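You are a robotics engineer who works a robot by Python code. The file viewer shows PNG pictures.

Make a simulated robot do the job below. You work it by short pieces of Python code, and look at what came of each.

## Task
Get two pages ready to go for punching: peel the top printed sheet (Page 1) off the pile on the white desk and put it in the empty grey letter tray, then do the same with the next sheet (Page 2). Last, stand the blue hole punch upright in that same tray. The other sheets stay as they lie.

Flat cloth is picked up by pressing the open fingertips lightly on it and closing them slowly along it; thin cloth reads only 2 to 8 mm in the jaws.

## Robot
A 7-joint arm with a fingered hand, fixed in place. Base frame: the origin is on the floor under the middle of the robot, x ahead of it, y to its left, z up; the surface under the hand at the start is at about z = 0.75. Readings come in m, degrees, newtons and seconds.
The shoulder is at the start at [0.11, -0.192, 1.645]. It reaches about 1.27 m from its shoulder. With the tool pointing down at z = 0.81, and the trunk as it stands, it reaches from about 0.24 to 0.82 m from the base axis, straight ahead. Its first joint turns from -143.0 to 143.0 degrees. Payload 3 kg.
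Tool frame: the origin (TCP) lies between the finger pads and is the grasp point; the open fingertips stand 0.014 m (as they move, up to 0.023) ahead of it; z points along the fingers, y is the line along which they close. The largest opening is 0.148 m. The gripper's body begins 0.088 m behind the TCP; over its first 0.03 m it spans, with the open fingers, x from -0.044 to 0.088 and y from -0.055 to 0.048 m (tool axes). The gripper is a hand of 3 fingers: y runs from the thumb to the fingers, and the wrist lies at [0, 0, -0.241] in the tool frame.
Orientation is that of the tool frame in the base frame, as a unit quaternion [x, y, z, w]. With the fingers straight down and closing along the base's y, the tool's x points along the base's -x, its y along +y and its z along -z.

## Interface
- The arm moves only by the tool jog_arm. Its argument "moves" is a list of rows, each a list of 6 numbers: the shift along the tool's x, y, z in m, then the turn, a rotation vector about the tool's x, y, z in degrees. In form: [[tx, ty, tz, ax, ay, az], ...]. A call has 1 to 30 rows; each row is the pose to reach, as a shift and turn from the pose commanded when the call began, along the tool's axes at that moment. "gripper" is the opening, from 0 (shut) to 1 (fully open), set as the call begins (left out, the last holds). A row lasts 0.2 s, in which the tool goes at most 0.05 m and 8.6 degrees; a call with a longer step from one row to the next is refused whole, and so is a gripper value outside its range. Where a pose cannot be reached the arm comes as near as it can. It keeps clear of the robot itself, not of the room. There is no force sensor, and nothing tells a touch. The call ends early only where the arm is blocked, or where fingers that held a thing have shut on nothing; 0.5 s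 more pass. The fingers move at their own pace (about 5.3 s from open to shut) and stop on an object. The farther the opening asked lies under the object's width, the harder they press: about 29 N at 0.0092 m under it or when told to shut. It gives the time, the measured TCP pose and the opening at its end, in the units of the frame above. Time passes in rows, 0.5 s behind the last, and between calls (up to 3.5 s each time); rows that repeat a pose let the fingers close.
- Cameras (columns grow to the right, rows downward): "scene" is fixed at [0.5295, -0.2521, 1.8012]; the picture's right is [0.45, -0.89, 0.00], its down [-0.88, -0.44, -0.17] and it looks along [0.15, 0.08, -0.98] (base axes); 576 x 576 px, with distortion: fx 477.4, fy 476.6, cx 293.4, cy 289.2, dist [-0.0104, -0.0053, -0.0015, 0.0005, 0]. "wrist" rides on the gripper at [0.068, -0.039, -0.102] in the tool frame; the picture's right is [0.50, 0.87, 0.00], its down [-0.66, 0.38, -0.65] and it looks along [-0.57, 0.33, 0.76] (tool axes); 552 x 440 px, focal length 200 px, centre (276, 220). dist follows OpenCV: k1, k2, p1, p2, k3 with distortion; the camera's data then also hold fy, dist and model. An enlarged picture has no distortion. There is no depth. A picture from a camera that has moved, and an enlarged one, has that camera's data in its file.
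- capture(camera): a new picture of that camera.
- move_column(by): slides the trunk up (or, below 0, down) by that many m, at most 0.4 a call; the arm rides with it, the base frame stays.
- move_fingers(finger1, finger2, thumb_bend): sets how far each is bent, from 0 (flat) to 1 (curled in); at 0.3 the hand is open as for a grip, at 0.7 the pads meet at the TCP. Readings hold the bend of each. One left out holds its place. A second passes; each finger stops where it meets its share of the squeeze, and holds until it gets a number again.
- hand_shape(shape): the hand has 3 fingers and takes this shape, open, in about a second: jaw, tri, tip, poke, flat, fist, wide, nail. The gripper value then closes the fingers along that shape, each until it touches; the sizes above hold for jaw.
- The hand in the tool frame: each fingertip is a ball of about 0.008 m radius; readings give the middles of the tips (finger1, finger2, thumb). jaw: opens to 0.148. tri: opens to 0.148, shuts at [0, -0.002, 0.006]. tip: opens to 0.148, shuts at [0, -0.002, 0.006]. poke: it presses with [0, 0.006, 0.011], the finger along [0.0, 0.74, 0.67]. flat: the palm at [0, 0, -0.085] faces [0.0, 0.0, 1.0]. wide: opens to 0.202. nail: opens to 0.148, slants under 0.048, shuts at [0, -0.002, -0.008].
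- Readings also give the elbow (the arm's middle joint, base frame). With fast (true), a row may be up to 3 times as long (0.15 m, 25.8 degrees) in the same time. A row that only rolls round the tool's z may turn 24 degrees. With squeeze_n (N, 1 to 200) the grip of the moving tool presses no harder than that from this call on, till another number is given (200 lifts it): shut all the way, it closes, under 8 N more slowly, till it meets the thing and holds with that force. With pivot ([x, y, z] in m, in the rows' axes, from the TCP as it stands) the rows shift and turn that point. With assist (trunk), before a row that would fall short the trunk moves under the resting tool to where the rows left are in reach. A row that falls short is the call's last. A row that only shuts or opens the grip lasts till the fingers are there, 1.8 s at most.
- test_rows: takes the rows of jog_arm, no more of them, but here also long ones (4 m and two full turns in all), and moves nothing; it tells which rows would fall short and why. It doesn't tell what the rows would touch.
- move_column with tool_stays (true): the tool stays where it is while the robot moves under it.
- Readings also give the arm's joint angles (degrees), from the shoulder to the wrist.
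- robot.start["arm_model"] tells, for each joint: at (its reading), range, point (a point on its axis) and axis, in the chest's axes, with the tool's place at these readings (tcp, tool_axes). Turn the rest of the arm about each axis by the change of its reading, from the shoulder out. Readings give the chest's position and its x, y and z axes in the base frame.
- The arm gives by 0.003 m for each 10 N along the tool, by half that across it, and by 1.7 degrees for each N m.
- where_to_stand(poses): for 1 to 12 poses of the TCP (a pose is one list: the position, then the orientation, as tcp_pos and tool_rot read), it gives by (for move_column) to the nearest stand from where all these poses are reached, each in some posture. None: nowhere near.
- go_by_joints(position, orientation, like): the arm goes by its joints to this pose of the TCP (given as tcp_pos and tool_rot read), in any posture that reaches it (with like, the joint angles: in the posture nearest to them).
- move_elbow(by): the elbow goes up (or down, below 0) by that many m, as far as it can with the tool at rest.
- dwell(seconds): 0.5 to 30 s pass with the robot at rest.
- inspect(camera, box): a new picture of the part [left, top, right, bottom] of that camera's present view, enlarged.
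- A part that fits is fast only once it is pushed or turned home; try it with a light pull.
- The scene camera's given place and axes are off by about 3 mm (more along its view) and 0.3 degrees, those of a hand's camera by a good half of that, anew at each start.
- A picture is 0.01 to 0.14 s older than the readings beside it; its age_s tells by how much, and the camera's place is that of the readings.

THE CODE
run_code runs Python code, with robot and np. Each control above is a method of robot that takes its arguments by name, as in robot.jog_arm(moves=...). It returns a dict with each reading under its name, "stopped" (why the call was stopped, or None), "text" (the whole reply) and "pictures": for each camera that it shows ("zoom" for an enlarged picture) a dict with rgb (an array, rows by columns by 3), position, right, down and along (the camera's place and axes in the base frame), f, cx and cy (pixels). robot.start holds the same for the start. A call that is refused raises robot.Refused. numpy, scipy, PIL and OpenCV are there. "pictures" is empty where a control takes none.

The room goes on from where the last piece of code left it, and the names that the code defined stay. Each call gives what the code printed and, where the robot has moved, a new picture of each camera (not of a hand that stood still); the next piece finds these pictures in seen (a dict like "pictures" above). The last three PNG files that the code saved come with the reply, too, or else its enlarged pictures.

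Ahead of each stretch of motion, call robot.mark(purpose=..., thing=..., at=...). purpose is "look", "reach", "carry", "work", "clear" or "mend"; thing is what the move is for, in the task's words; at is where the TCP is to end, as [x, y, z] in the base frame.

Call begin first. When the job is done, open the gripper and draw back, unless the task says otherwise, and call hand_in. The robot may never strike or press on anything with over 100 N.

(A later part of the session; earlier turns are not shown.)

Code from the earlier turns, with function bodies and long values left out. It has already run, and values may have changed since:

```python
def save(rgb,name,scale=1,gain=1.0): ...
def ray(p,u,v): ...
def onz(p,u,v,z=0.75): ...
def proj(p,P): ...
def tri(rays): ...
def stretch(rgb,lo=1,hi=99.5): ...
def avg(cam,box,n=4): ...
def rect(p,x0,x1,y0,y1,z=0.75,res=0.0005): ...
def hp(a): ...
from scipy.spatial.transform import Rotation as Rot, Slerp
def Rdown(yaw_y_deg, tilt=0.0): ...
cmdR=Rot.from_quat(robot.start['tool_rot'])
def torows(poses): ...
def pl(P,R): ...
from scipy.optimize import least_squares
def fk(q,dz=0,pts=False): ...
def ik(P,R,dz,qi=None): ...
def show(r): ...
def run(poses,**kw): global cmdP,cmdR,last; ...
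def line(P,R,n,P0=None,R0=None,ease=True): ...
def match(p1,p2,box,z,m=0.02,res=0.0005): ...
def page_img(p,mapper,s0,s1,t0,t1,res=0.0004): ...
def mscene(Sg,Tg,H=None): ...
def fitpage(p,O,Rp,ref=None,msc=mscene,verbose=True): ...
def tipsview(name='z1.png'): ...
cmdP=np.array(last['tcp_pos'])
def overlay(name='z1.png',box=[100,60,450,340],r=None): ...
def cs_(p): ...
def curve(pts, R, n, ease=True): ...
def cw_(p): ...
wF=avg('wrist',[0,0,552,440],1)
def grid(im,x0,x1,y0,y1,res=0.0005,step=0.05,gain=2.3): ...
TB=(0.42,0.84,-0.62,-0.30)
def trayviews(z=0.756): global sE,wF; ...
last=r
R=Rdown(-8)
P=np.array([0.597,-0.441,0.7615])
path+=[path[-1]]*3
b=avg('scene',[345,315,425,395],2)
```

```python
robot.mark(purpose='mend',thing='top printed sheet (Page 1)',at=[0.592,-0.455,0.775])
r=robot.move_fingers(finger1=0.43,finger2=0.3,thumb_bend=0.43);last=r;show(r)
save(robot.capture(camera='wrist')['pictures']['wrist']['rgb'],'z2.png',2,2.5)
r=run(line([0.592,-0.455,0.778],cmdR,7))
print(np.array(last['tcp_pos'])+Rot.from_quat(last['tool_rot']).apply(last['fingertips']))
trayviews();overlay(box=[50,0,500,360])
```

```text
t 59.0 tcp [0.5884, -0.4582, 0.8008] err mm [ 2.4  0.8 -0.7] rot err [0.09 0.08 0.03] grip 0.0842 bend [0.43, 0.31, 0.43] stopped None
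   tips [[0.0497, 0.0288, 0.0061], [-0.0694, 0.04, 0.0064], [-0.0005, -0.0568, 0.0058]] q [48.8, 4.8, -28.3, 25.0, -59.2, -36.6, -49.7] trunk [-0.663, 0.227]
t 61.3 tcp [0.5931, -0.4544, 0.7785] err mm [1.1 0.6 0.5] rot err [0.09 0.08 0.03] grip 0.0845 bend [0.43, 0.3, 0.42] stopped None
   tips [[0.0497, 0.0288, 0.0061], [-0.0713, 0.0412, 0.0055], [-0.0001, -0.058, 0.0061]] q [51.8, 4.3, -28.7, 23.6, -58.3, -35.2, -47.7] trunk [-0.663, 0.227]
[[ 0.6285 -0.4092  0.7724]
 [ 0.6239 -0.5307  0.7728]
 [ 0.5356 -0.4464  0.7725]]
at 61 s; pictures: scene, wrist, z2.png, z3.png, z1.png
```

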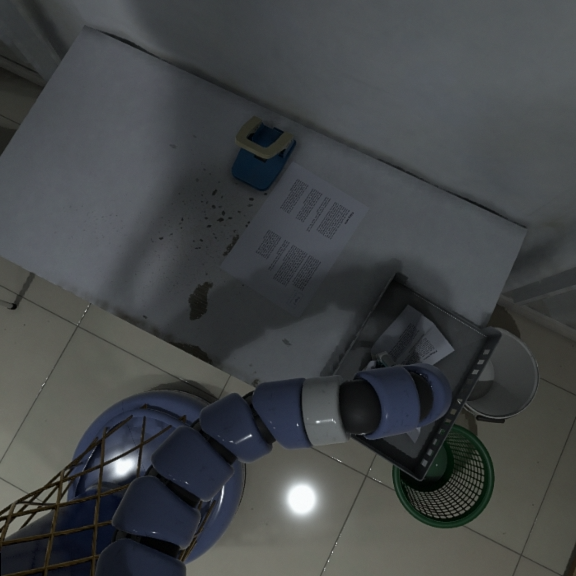

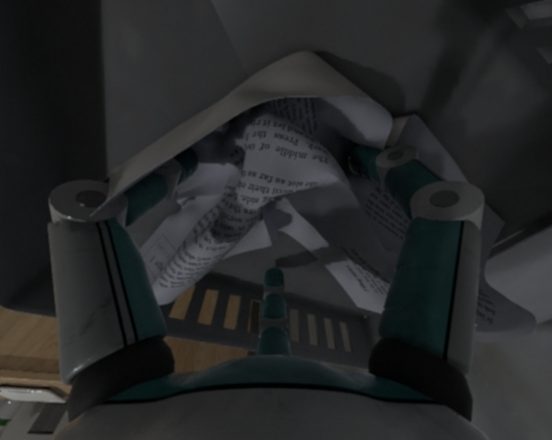

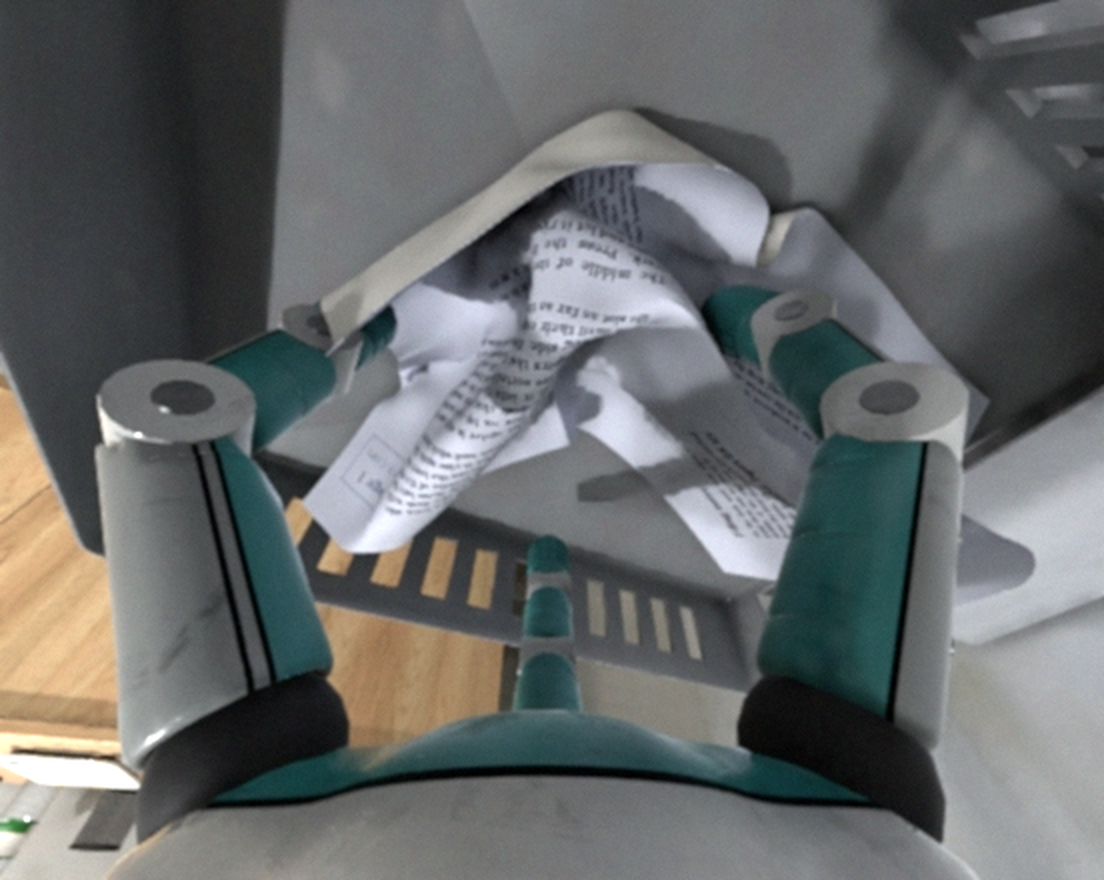

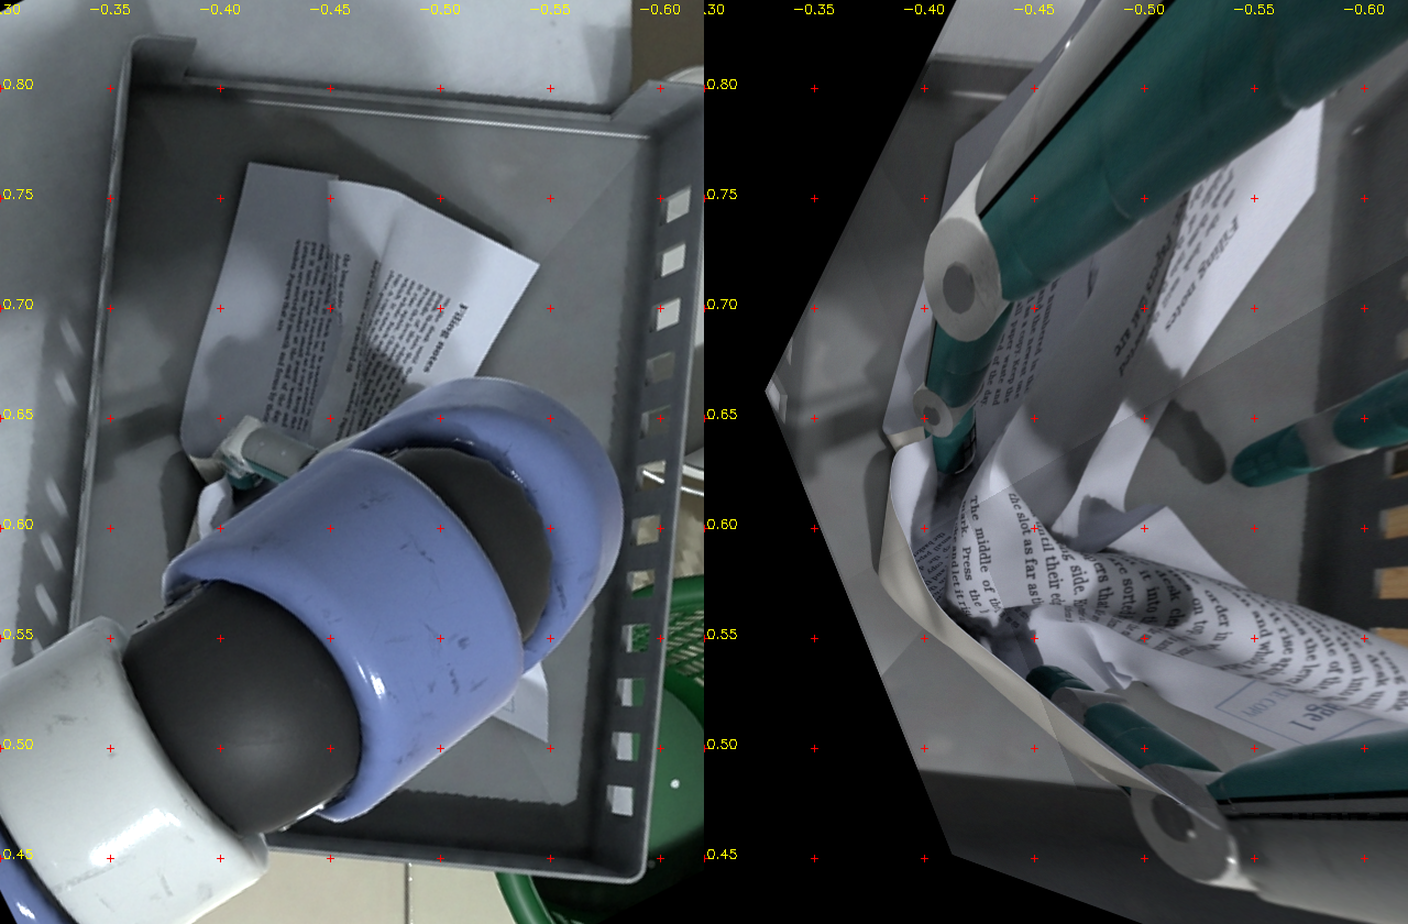

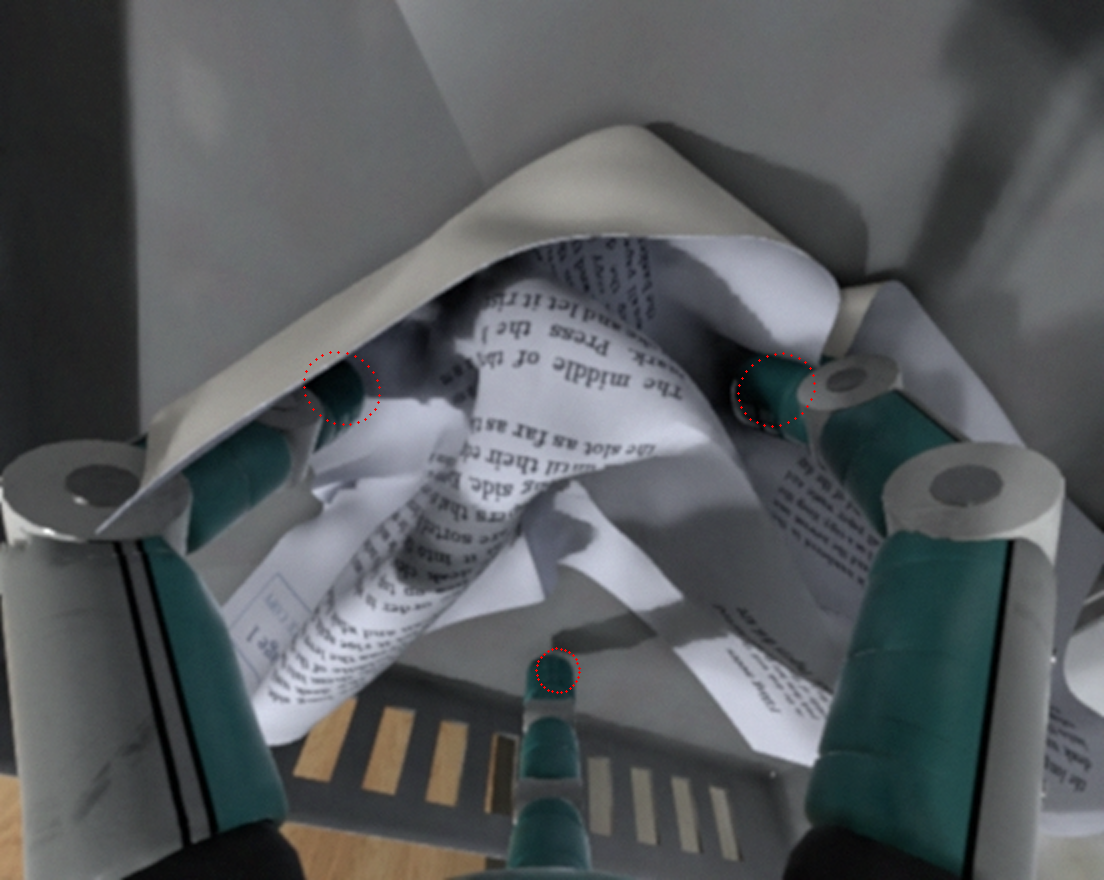

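```python
wV0=avg('wrist',[0,0,552,440],2)
robot.mark(purpose='look',thing='top printed sheet (Page 1)',at=[0.62,-0.31,0.87])
r=run(line([0.598,-0.455,0.86],cmdR,5))
wV1=avg('wrist',[140,40,460,295],2);save(wV1['rgb'],'z1.png',2,2.5)
r=run(line([0.62,-0.31,0.87],cmdR,6))
sE=avg('scene',[325,290,485,450],3)
wV2=avg('wrist',[130,130,400,345],2);save(wV2['rgb'],'z2.png',2,2.5)
save(grid(rect(cs_(sE),*TB,0.754,res=0.00035),*TB,res=0.00035),'z3.png',1)
```

```text
t 63.0 tcp [0.5983, -0.4562, 0.8584] err mm [ 0.3 -1.2 -1.6] rot err [0.   0.   0.03] grip 0.0845 bend [0.43, 0.3, 0.42] stopped None
   tips [[0.0497, 0.0288, 0.0061], [-0.0713, 0.0412, 0.0055], [-0.0001, -0.058, 0.0061]] q [44.8, 6.4, -29.3, 26.3, -64.1, -38.8, -51.2] trunk [-0.663, 0.227]
t 65.0 tcp [0.6186, -0.3089, 0.8692] err mm [-1.4  1.1 -0.8] rot err [0.   0.   0.03] grip 0.0845 bend [0.43, 0.3, 0.42] stopped None
   tips [[0.0497, 0.0288, 0.0061], [-0.0713, 0.0412, 0.0055], [-0.0001, -0.058, 0.0061]] q [25.8, 5.6, -31.0, 28.3, -70.4, -38.7, -40.6] trunk [-0.663, 0.227]
at 65 s; pictures: scene, wrist, z1.png, z2.png, z3.png
```

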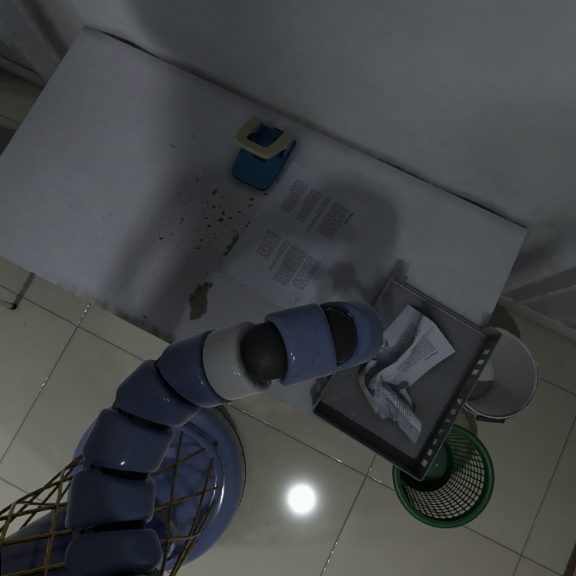

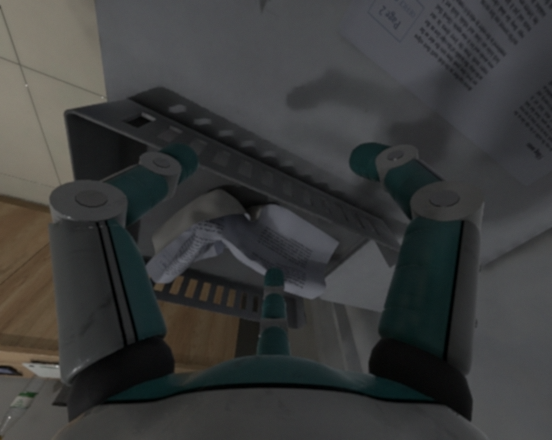

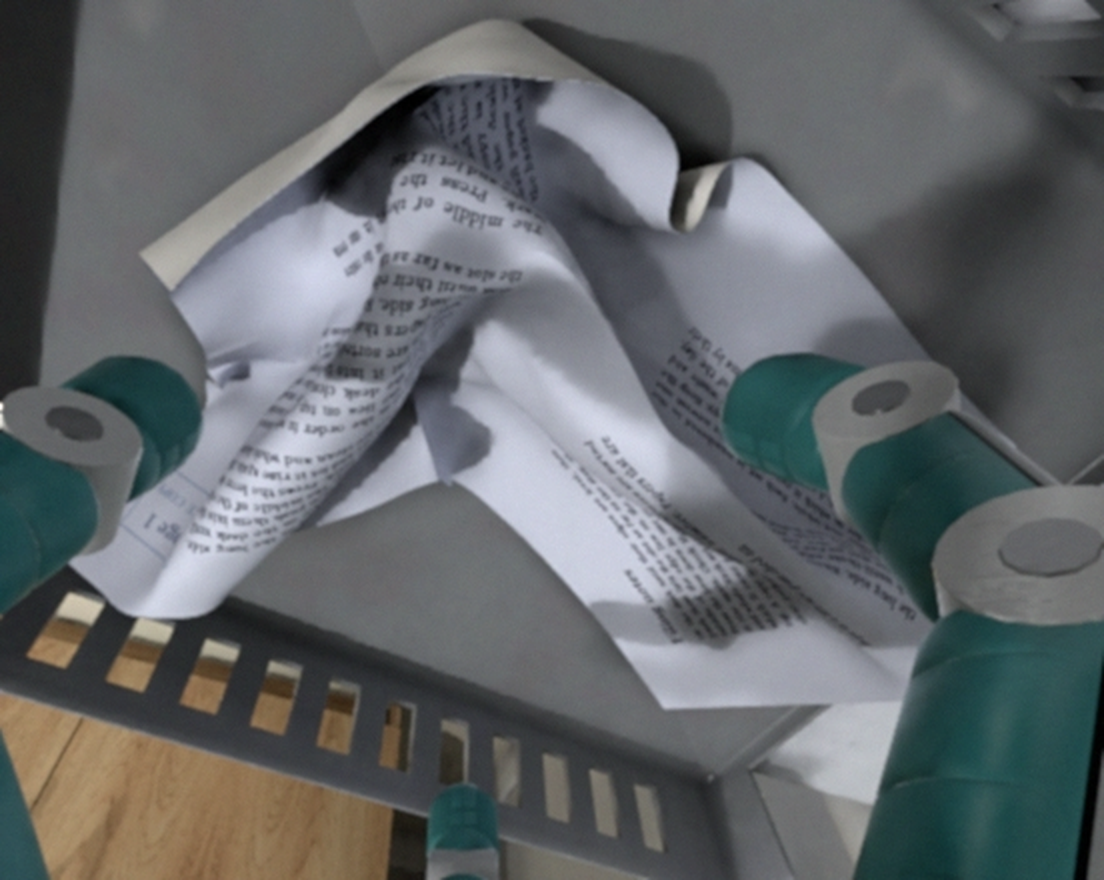

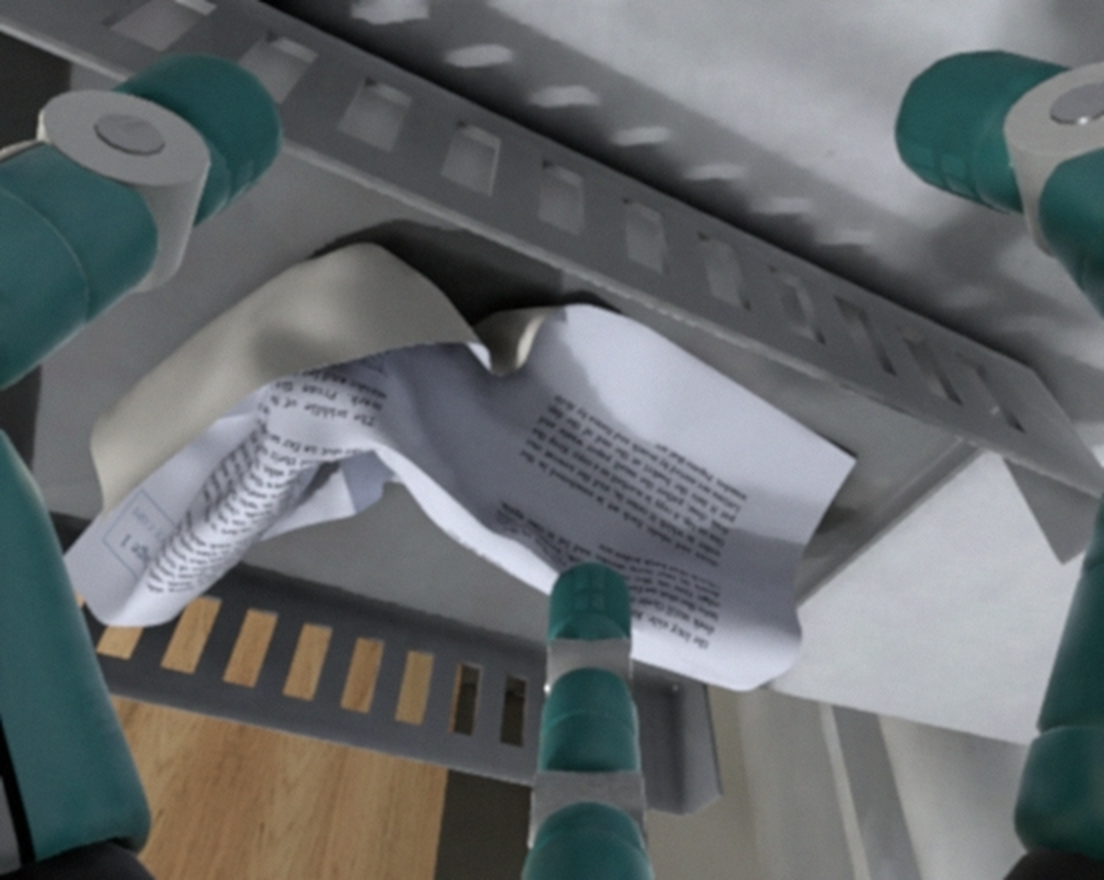

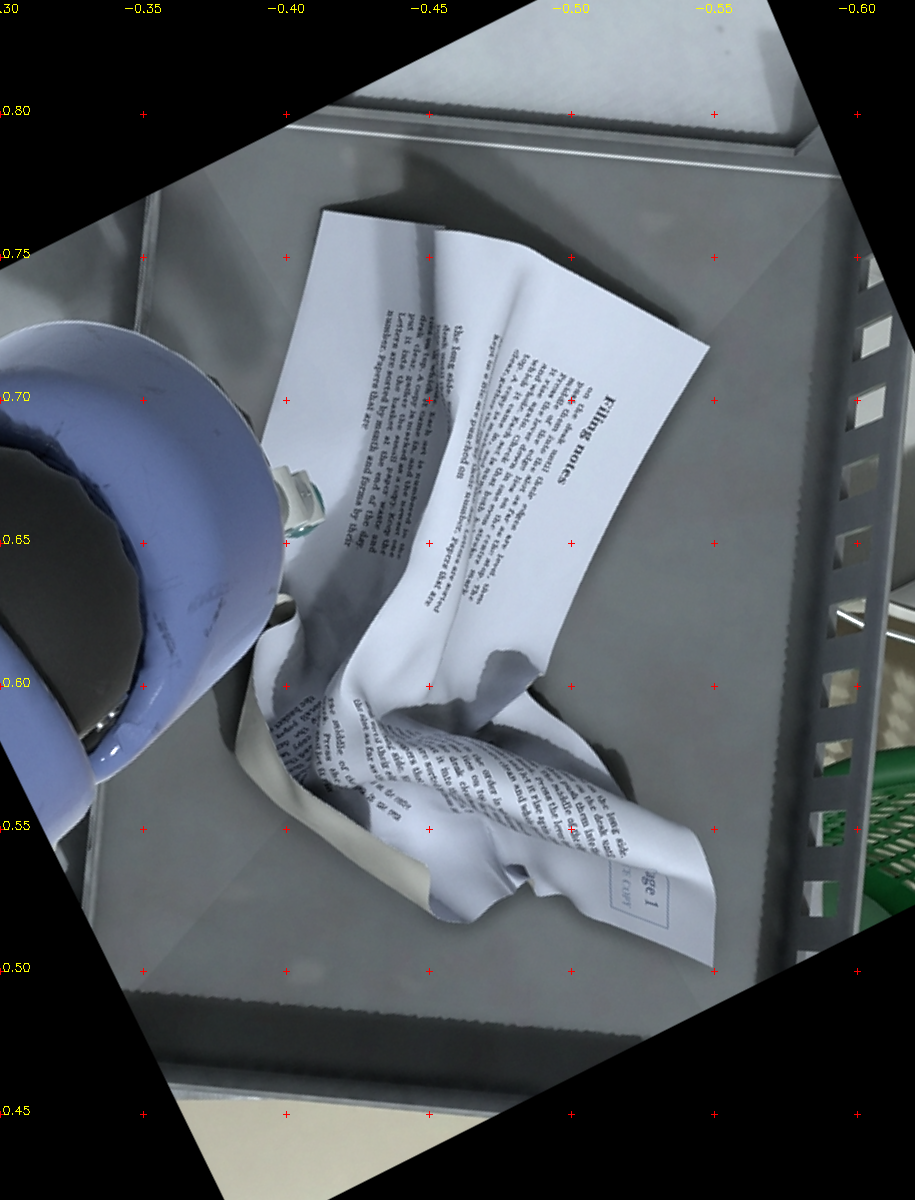

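```python
def sray(u,v,res=0.00035,z=0.754):
    P=np.array([TB[1]-v*res,TB[3]-u*res,z]);o=cs_(sE)['position'];d=P-o;return o,d/np.linalg.norm(d)
for n,a_,b_ in [('flap tip',(428,878),(140,255)),('notch',(543,677),(448,482)),('wrinkle',(520,872),(232,372)),('FR',(710,346),(665,708)),('are',(428,606),(588,440)),('The',(328,700),(541,231)),('the slot',(357,700),(520,275)),('even',(398,820),(335,250)),('Z',(295,610),(682,230)),('their',(345,546),(695,328)),('notes',(560,484),(627,570)),('side',(626,858),(190,548))]:
    P,e=tri([sray(*a_),ray(cw_(wV1),b_[0]/2,b_[1]/2)]);print(n,P,round(e[0]*1000,1))
b=avg('scene',[345,345,445,445],3);save(b['rgb'],'z1.png',1.8,2)
```

```text
flap tip [ 0.5306 -0.4334  0.8307] 2.3
notch [ 0.6032 -0.4869  0.7666] 1.2
wrinkle [ 0.5345 -0.481   0.7578] 0.3
FR [ 0.7145 -0.5413  0.7785] 0.5
are [ 0.6214 -0.4388  0.8146] 0.4
The [ 0.5886 -0.4011  0.8429] 0.1
the slot [ 0.5903 -0.4121  0.8267] 1.1
even [ 0.5533 -0.4403  0.7493] 0.2
Z [ 0.6217 -0.3965  0.8014] 0.0
their [ 0.6465 -0.4172  0.7738] 0.4
notes [ 0.6678 -0.4901  0.7768] 0.8
side [ 0.5399 -0.5052  0.8106] 1.3
at 65 s; pictures: z1.png
```

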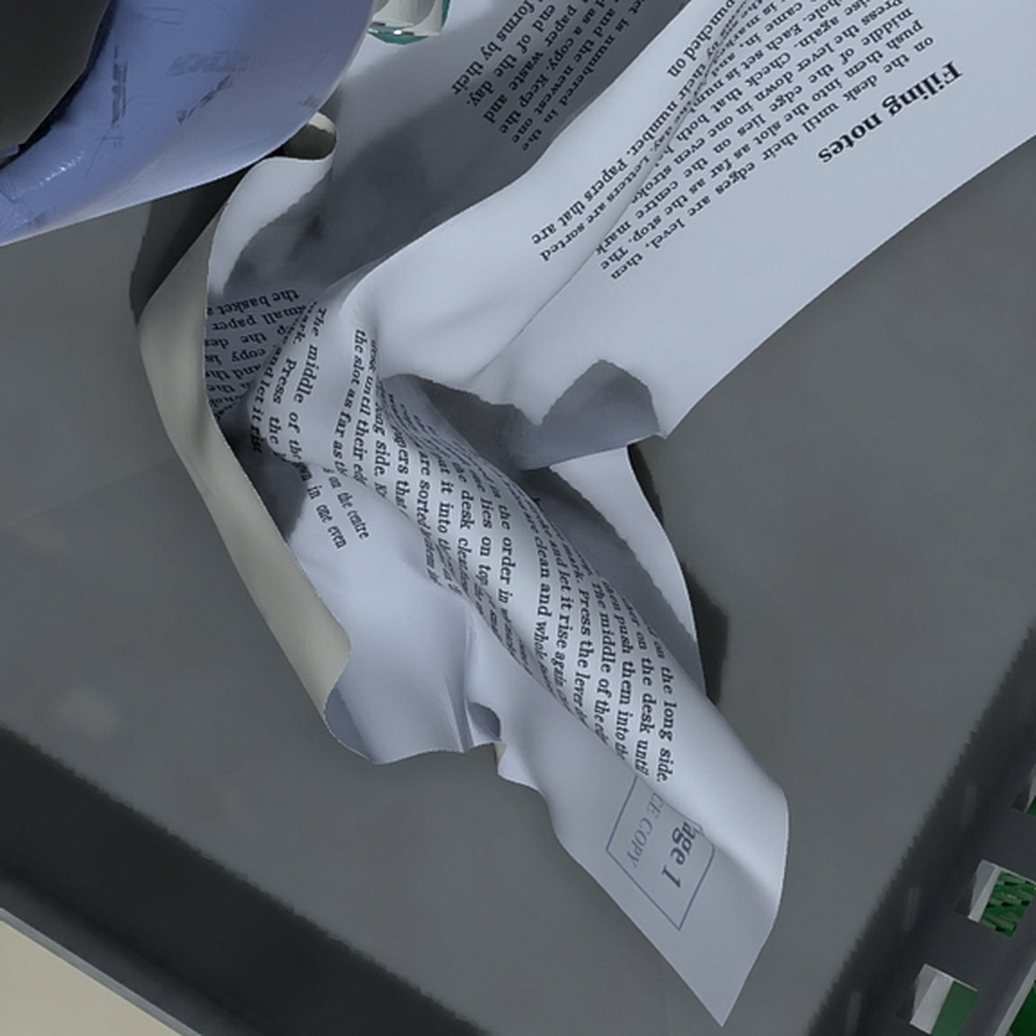

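```python
def bend_of(r): return float(0.3+(0.082-r)/0.074*0.4)
def fit_hand(f1,f2,th,yaw0=-5):
    def tips(x):
        return np.array([x[:2]+x[3+i]*np.array([np.cos(np.radians(x[2]+a)),np.sin(np.radians(x[2]+a))]) for i,a in enumerate((60,-60,180))])
    T=np.array([f1,f2,th]);s=least_squares(lambda x:(tips(x)-T).ravel(),[*T.mean(0),yaw0,.05,.05,.05])
    return s.x
def tipsb(): return np.array(last['tcp_pos'])+Rot.from_quat(last['tool_rot']).apply(last['fingertips'])
x=fit_hand((0.645,-0.404),(0.618,-0.468),(0.546,-0.454));print(x)
P=np.array([x[0],x[1],0.7630]);R=Rdown(x[2])
robot.mark(purpose='mend',thing='top printed sheet (Page 1)',at=list(map(float,P)))
r=robot.move_fingers(finger1=bend_of(x[3]),finger2=bend_of(x[4]),thumb_bend=bend_of(x[5]));last=r;show(r)
r=run(line([x[0],x[1],0.862],R,16))
print(tipsb())
```

```text
[ 0.6119 -0.4565 -2.1874  0.0621  0.013   0.066 ]
t 66.3 tcp [0.6186, -0.3085, 0.8692] err mm [-1.4  1.5 -0.8] rot err [0.09 0.08 0.03] grip 0.0978 bend [0.4, 0.65, 0.4] stopped None
   tips [[0.0553, 0.0304, 0.0065], [-0.014, 0.0084, 0.0069], [-0.0001, -0.0662, 0.0067]] q [25.9, 5.6, -31.0, 28.3, -70.4, -38.8, -40.6] trunk [-0.663, 0.227]
t 70.0 tcp [0.612, -0.4551, 0.8615] err mm [ 0.1  1.4 -0.5] rot err [-0.   -0.16  0.08] grip 0.0978 bend [0.4, 0.67, 0.4] stopped None
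   tips [[0.0553, 0.0304, 0.0065], [-0.0123, 0.0067, 0.0053], [-0.0001, -0.0662, 0.0067]] q [44.6, 6.9, -28.5, 25.8, -62.1, -39.0, -54.6] trunk [-0.663, 0.227]
[[ 0.6446 -0.4011  0.8548]
 [ 0.6182 -0.4677  0.8562]
 [ 0.5458 -0.4526  0.8548]]
at 70 s; pictures: scene, wrist
```

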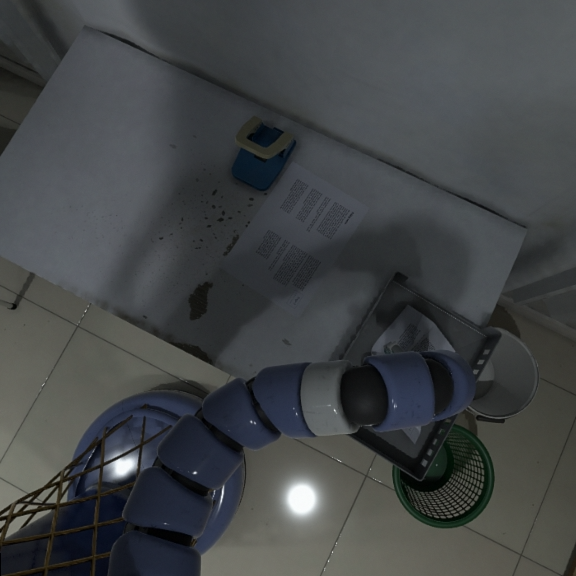

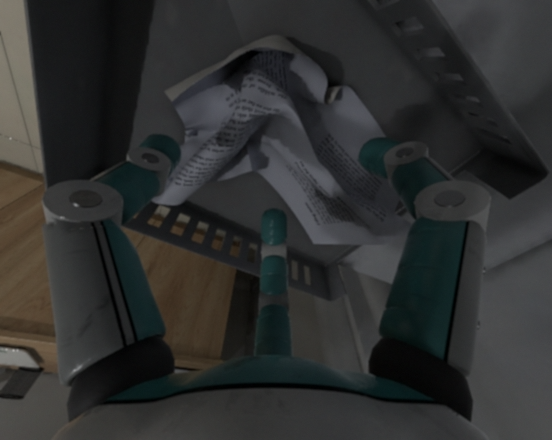

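```python
P=np.array([x[0],x[1]-0.001,0.7635])
r=run(line(P,cmdR,11))
print(tipsb());trayviews();overlay(box=[50,0,500,360])
```

```text
t 72.7 tcp [0.6119, -0.4569, 0.7685] err mm [-0.   0.6  5. ] rot err [-0.31  0.49  0.  ] grip 0.0984 bend [0.4, 0.68, 0.4] stopped None
   tips [[0.0558, 0.0314, 0.0057], [-0.0099, 0.005, 0.0047], [-0.0001, -0.0662, 0.0067]] q [53.7, 5.0, -27.9, 22.0, -54.8, -34.7, -49.7] trunk [-0.663, 0.227]
[[ 0.6454 -0.4023  0.7635]
 [ 0.6165 -0.4669  0.7637]
 [ 0.5458 -0.4544  0.7614]]
at 73 s; pictures: scene, wrist, z3.png, z1.png
```

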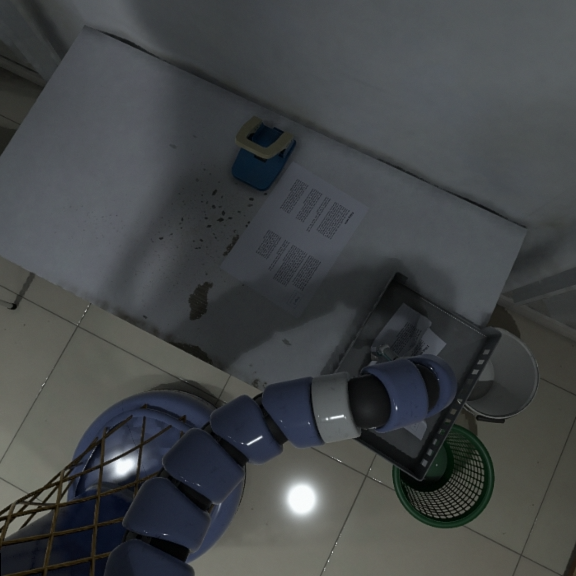

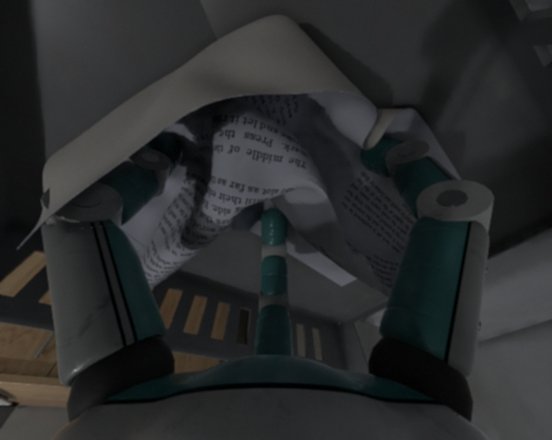

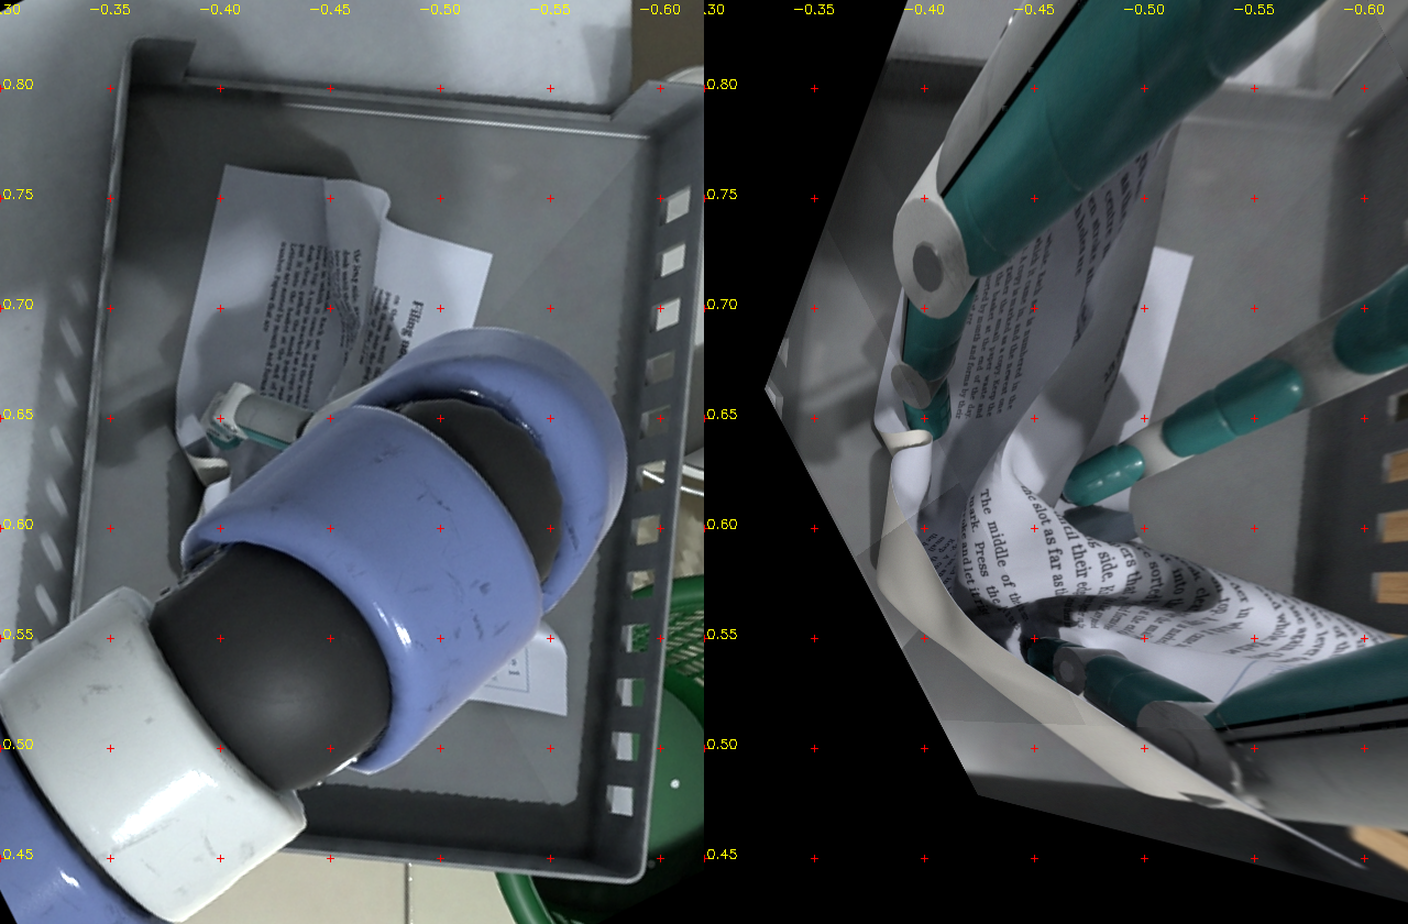

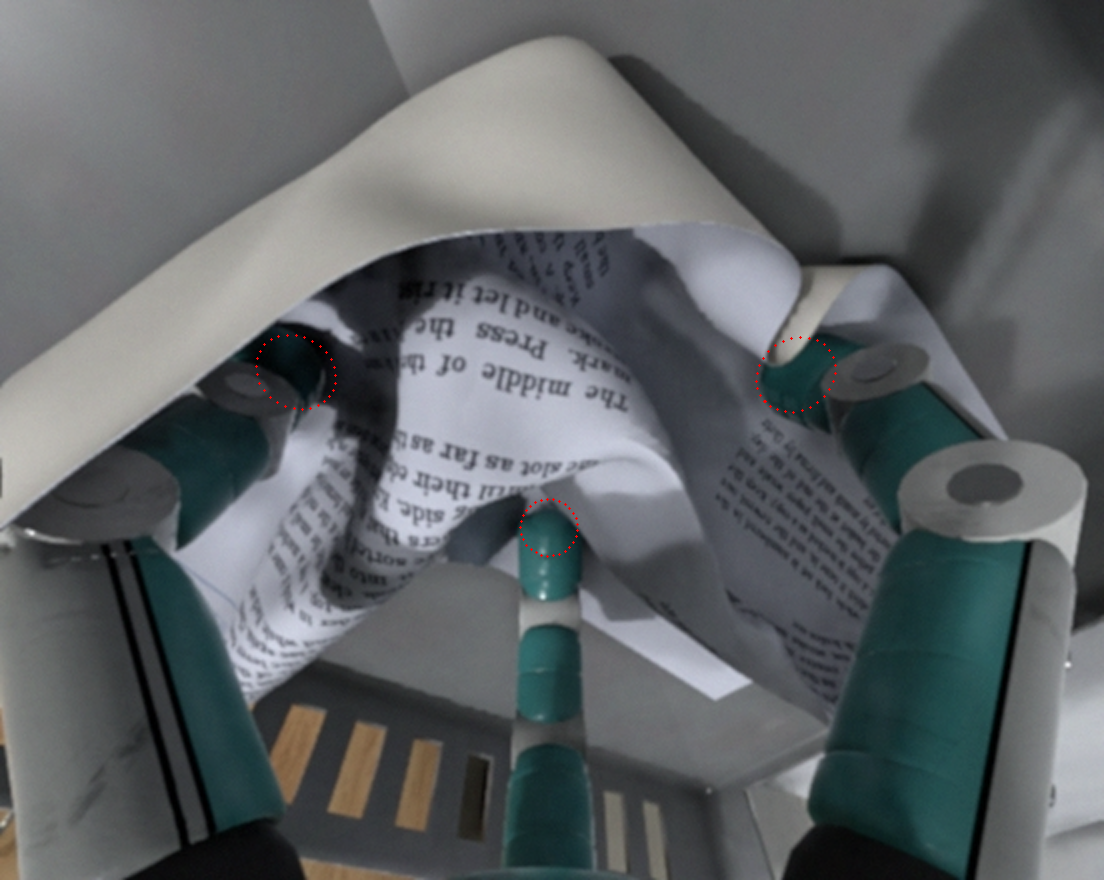

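```python
def f2view(): return np.clip(avg('wrist',[185,175,385,335],1)['rgb']*2.5,0,255)
ims=[f2view()]
for b_ in (0.61,0.55):
    r=robot.move_fingers(finger2=b_);last=r;show(r);ims.append(f2view())
save(np.hstack(ims),'z1.png');trayviews()
```

```text
t 74.2 tcp [0.6131, -0.4573, 0.767] err mm [1.2 0.2 3.5] rot err [-0.31  0.82  0.08] grip 0.0984 bend [0.39, 0.62, 0.41] stopped None
   tips [[0.0559, 0.0323, 0.005], [-0.021, 0.0117, 0.0037], [0.0003, -0.0662, 0.005]] q [54.1, 5.0, -27.9, 22.0, -54.5, -34.8, -49.8] trunk [-0.663, 0.227]
t 76.9 tcp [0.6132, -0.4572, 0.767] err mm [1.3 0.3 3.5] rot err [-0.39  0.74  0.24] grip 0.1008 bend [0.39, 0.55, 0.4] stopped None
   tips [[0.0559, 0.0323, 0.005], [-0.0322, 0.0191, 0.0032], [0.0, -0.0687, 0.0055]] q [54.0, 5.0, -27.9, 22.0, -54.6, -34.7, -49.8] trunk [-0.663, 0.227]
at 82 s; pictures: scene, wrist, z1.png, z3.png
```

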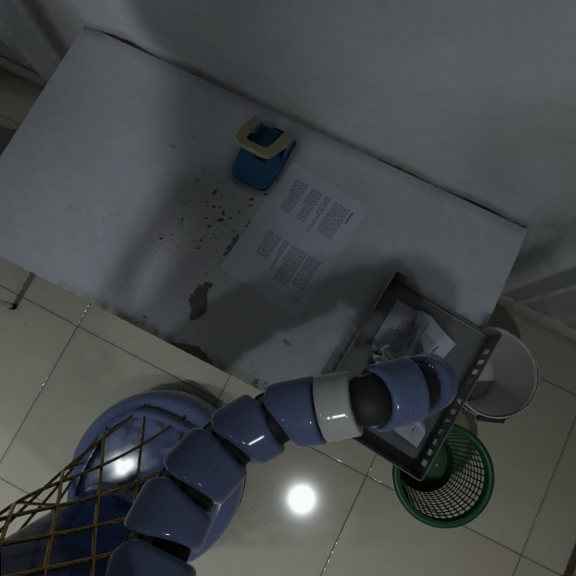

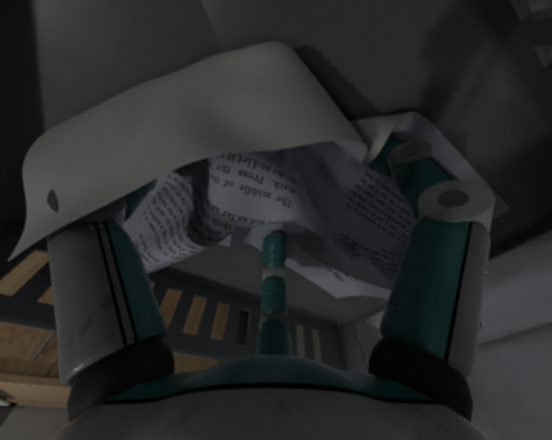

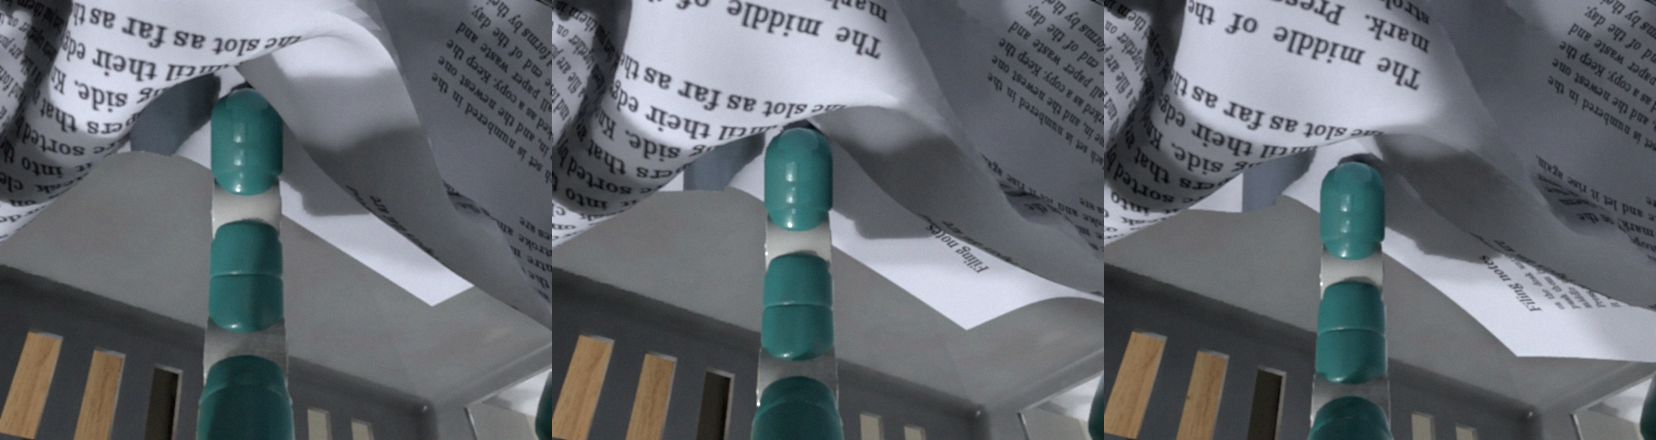

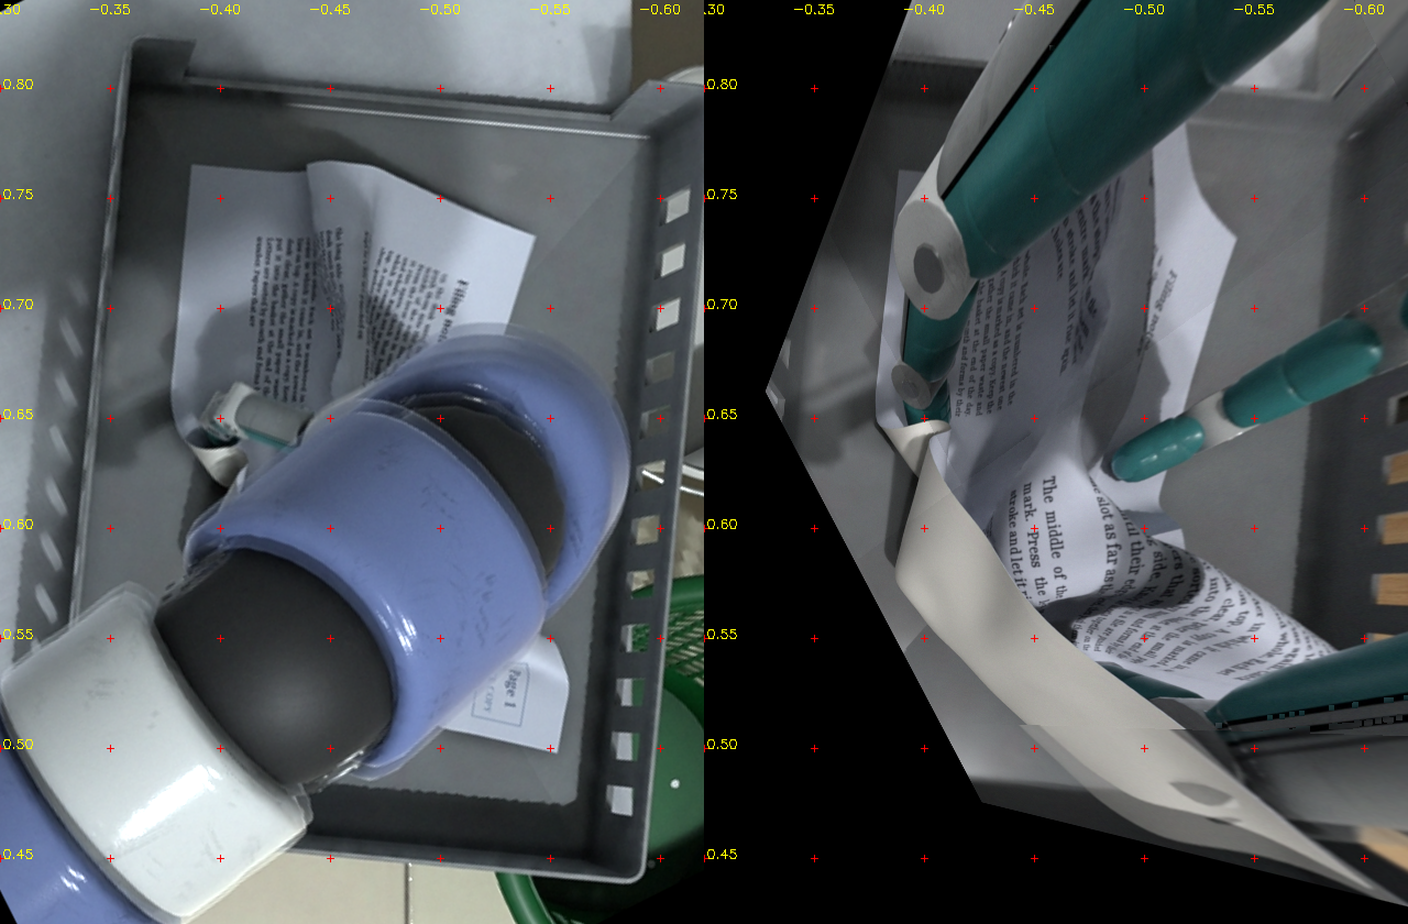

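```python
R0_=cmdR
r=run(line(cmdP+[0,0,-0.0005],R0_*Rot.from_rotvec(np.radians([-0.3,1.0,0])),2))
ims=[f2view()]
for b_ in (0.49,0.43):
    r=robot.move_fingers(finger2=b_);last=r;show(r);ims.append(f2view())
save(np.hstack(ims),'z1.png')
def trayviews(z=0.756):
    global wF,sE
    wF=avg('wrist',[0,0,552,440],1);sE=avg('scene',[295,255,525,485],1)
    save(np.hstack([grid(rect(cs_(sE),*TB,z),*TB),grid(rect(cw_(wF),*TB,z),*TB)]),'z3.png',1.1)
trayviews();print(tipsb())
```

```text
t 82.7 tcp [0.6125, -0.4569, 0.7683] err mm [0.6 0.6 5.3] rot err [ 0.07 -0.1   0.08] grip 0.1034 bend [0.39, 0.56, 0.38] stopped None
   tips [[0.0561, 0.0315, 0.0065], [-0.0307, 0.0185, 0.0043], [0.0002, -0.0721, 0.0068]] q [54.1, 5.1, -27.8, 21.9, -54.4, -34.8, -49.8] trunk [-0.663, 0.227]
t 85.0 tcp [0.6122, -0.4572, 0.7673] err mm [0.3 0.3 4.3] rot err [-0.34 -0.34  0.08] grip 0.1007 bend [0.4, 0.5, 0.4] stopped None
   tips [[0.0548, 0.0328, 0.0066], [-0.0393, 0.023, 0.0038], [0.0003, -0.0695, 0.0059]] q [53.9, 5.0, -27.9, 22.1, -54.5, -34.7, -50.1] trunk [-0.663, 0.227]
t 86.5 tcp [0.6115, -0.4593, 0.768] err mm [-0.4 -1.8  5. ] rot err [-0.26 -0.58  0.08] grip 0.0975 bend [0.4, 0.45, 0.4] stopped None
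   tips [[0.0563, 0.0317, 0.0057], [-0.0481, 0.0274, 0.0046], [0.0004, -0.0644, 0.0045]] q [53.8, 5.0, -27.8, 22.1, -54.6, -34.6, -50.0] trunk [-0.663, 0.227]
[[ 0.6455 -0.4043  0.763 ]
 [ 0.637  -0.5084  0.7633]
 [ 0.5472 -0.4563  0.7629]]
at 90 s; pictures: scene, wrist, z1.png, z3.png
```

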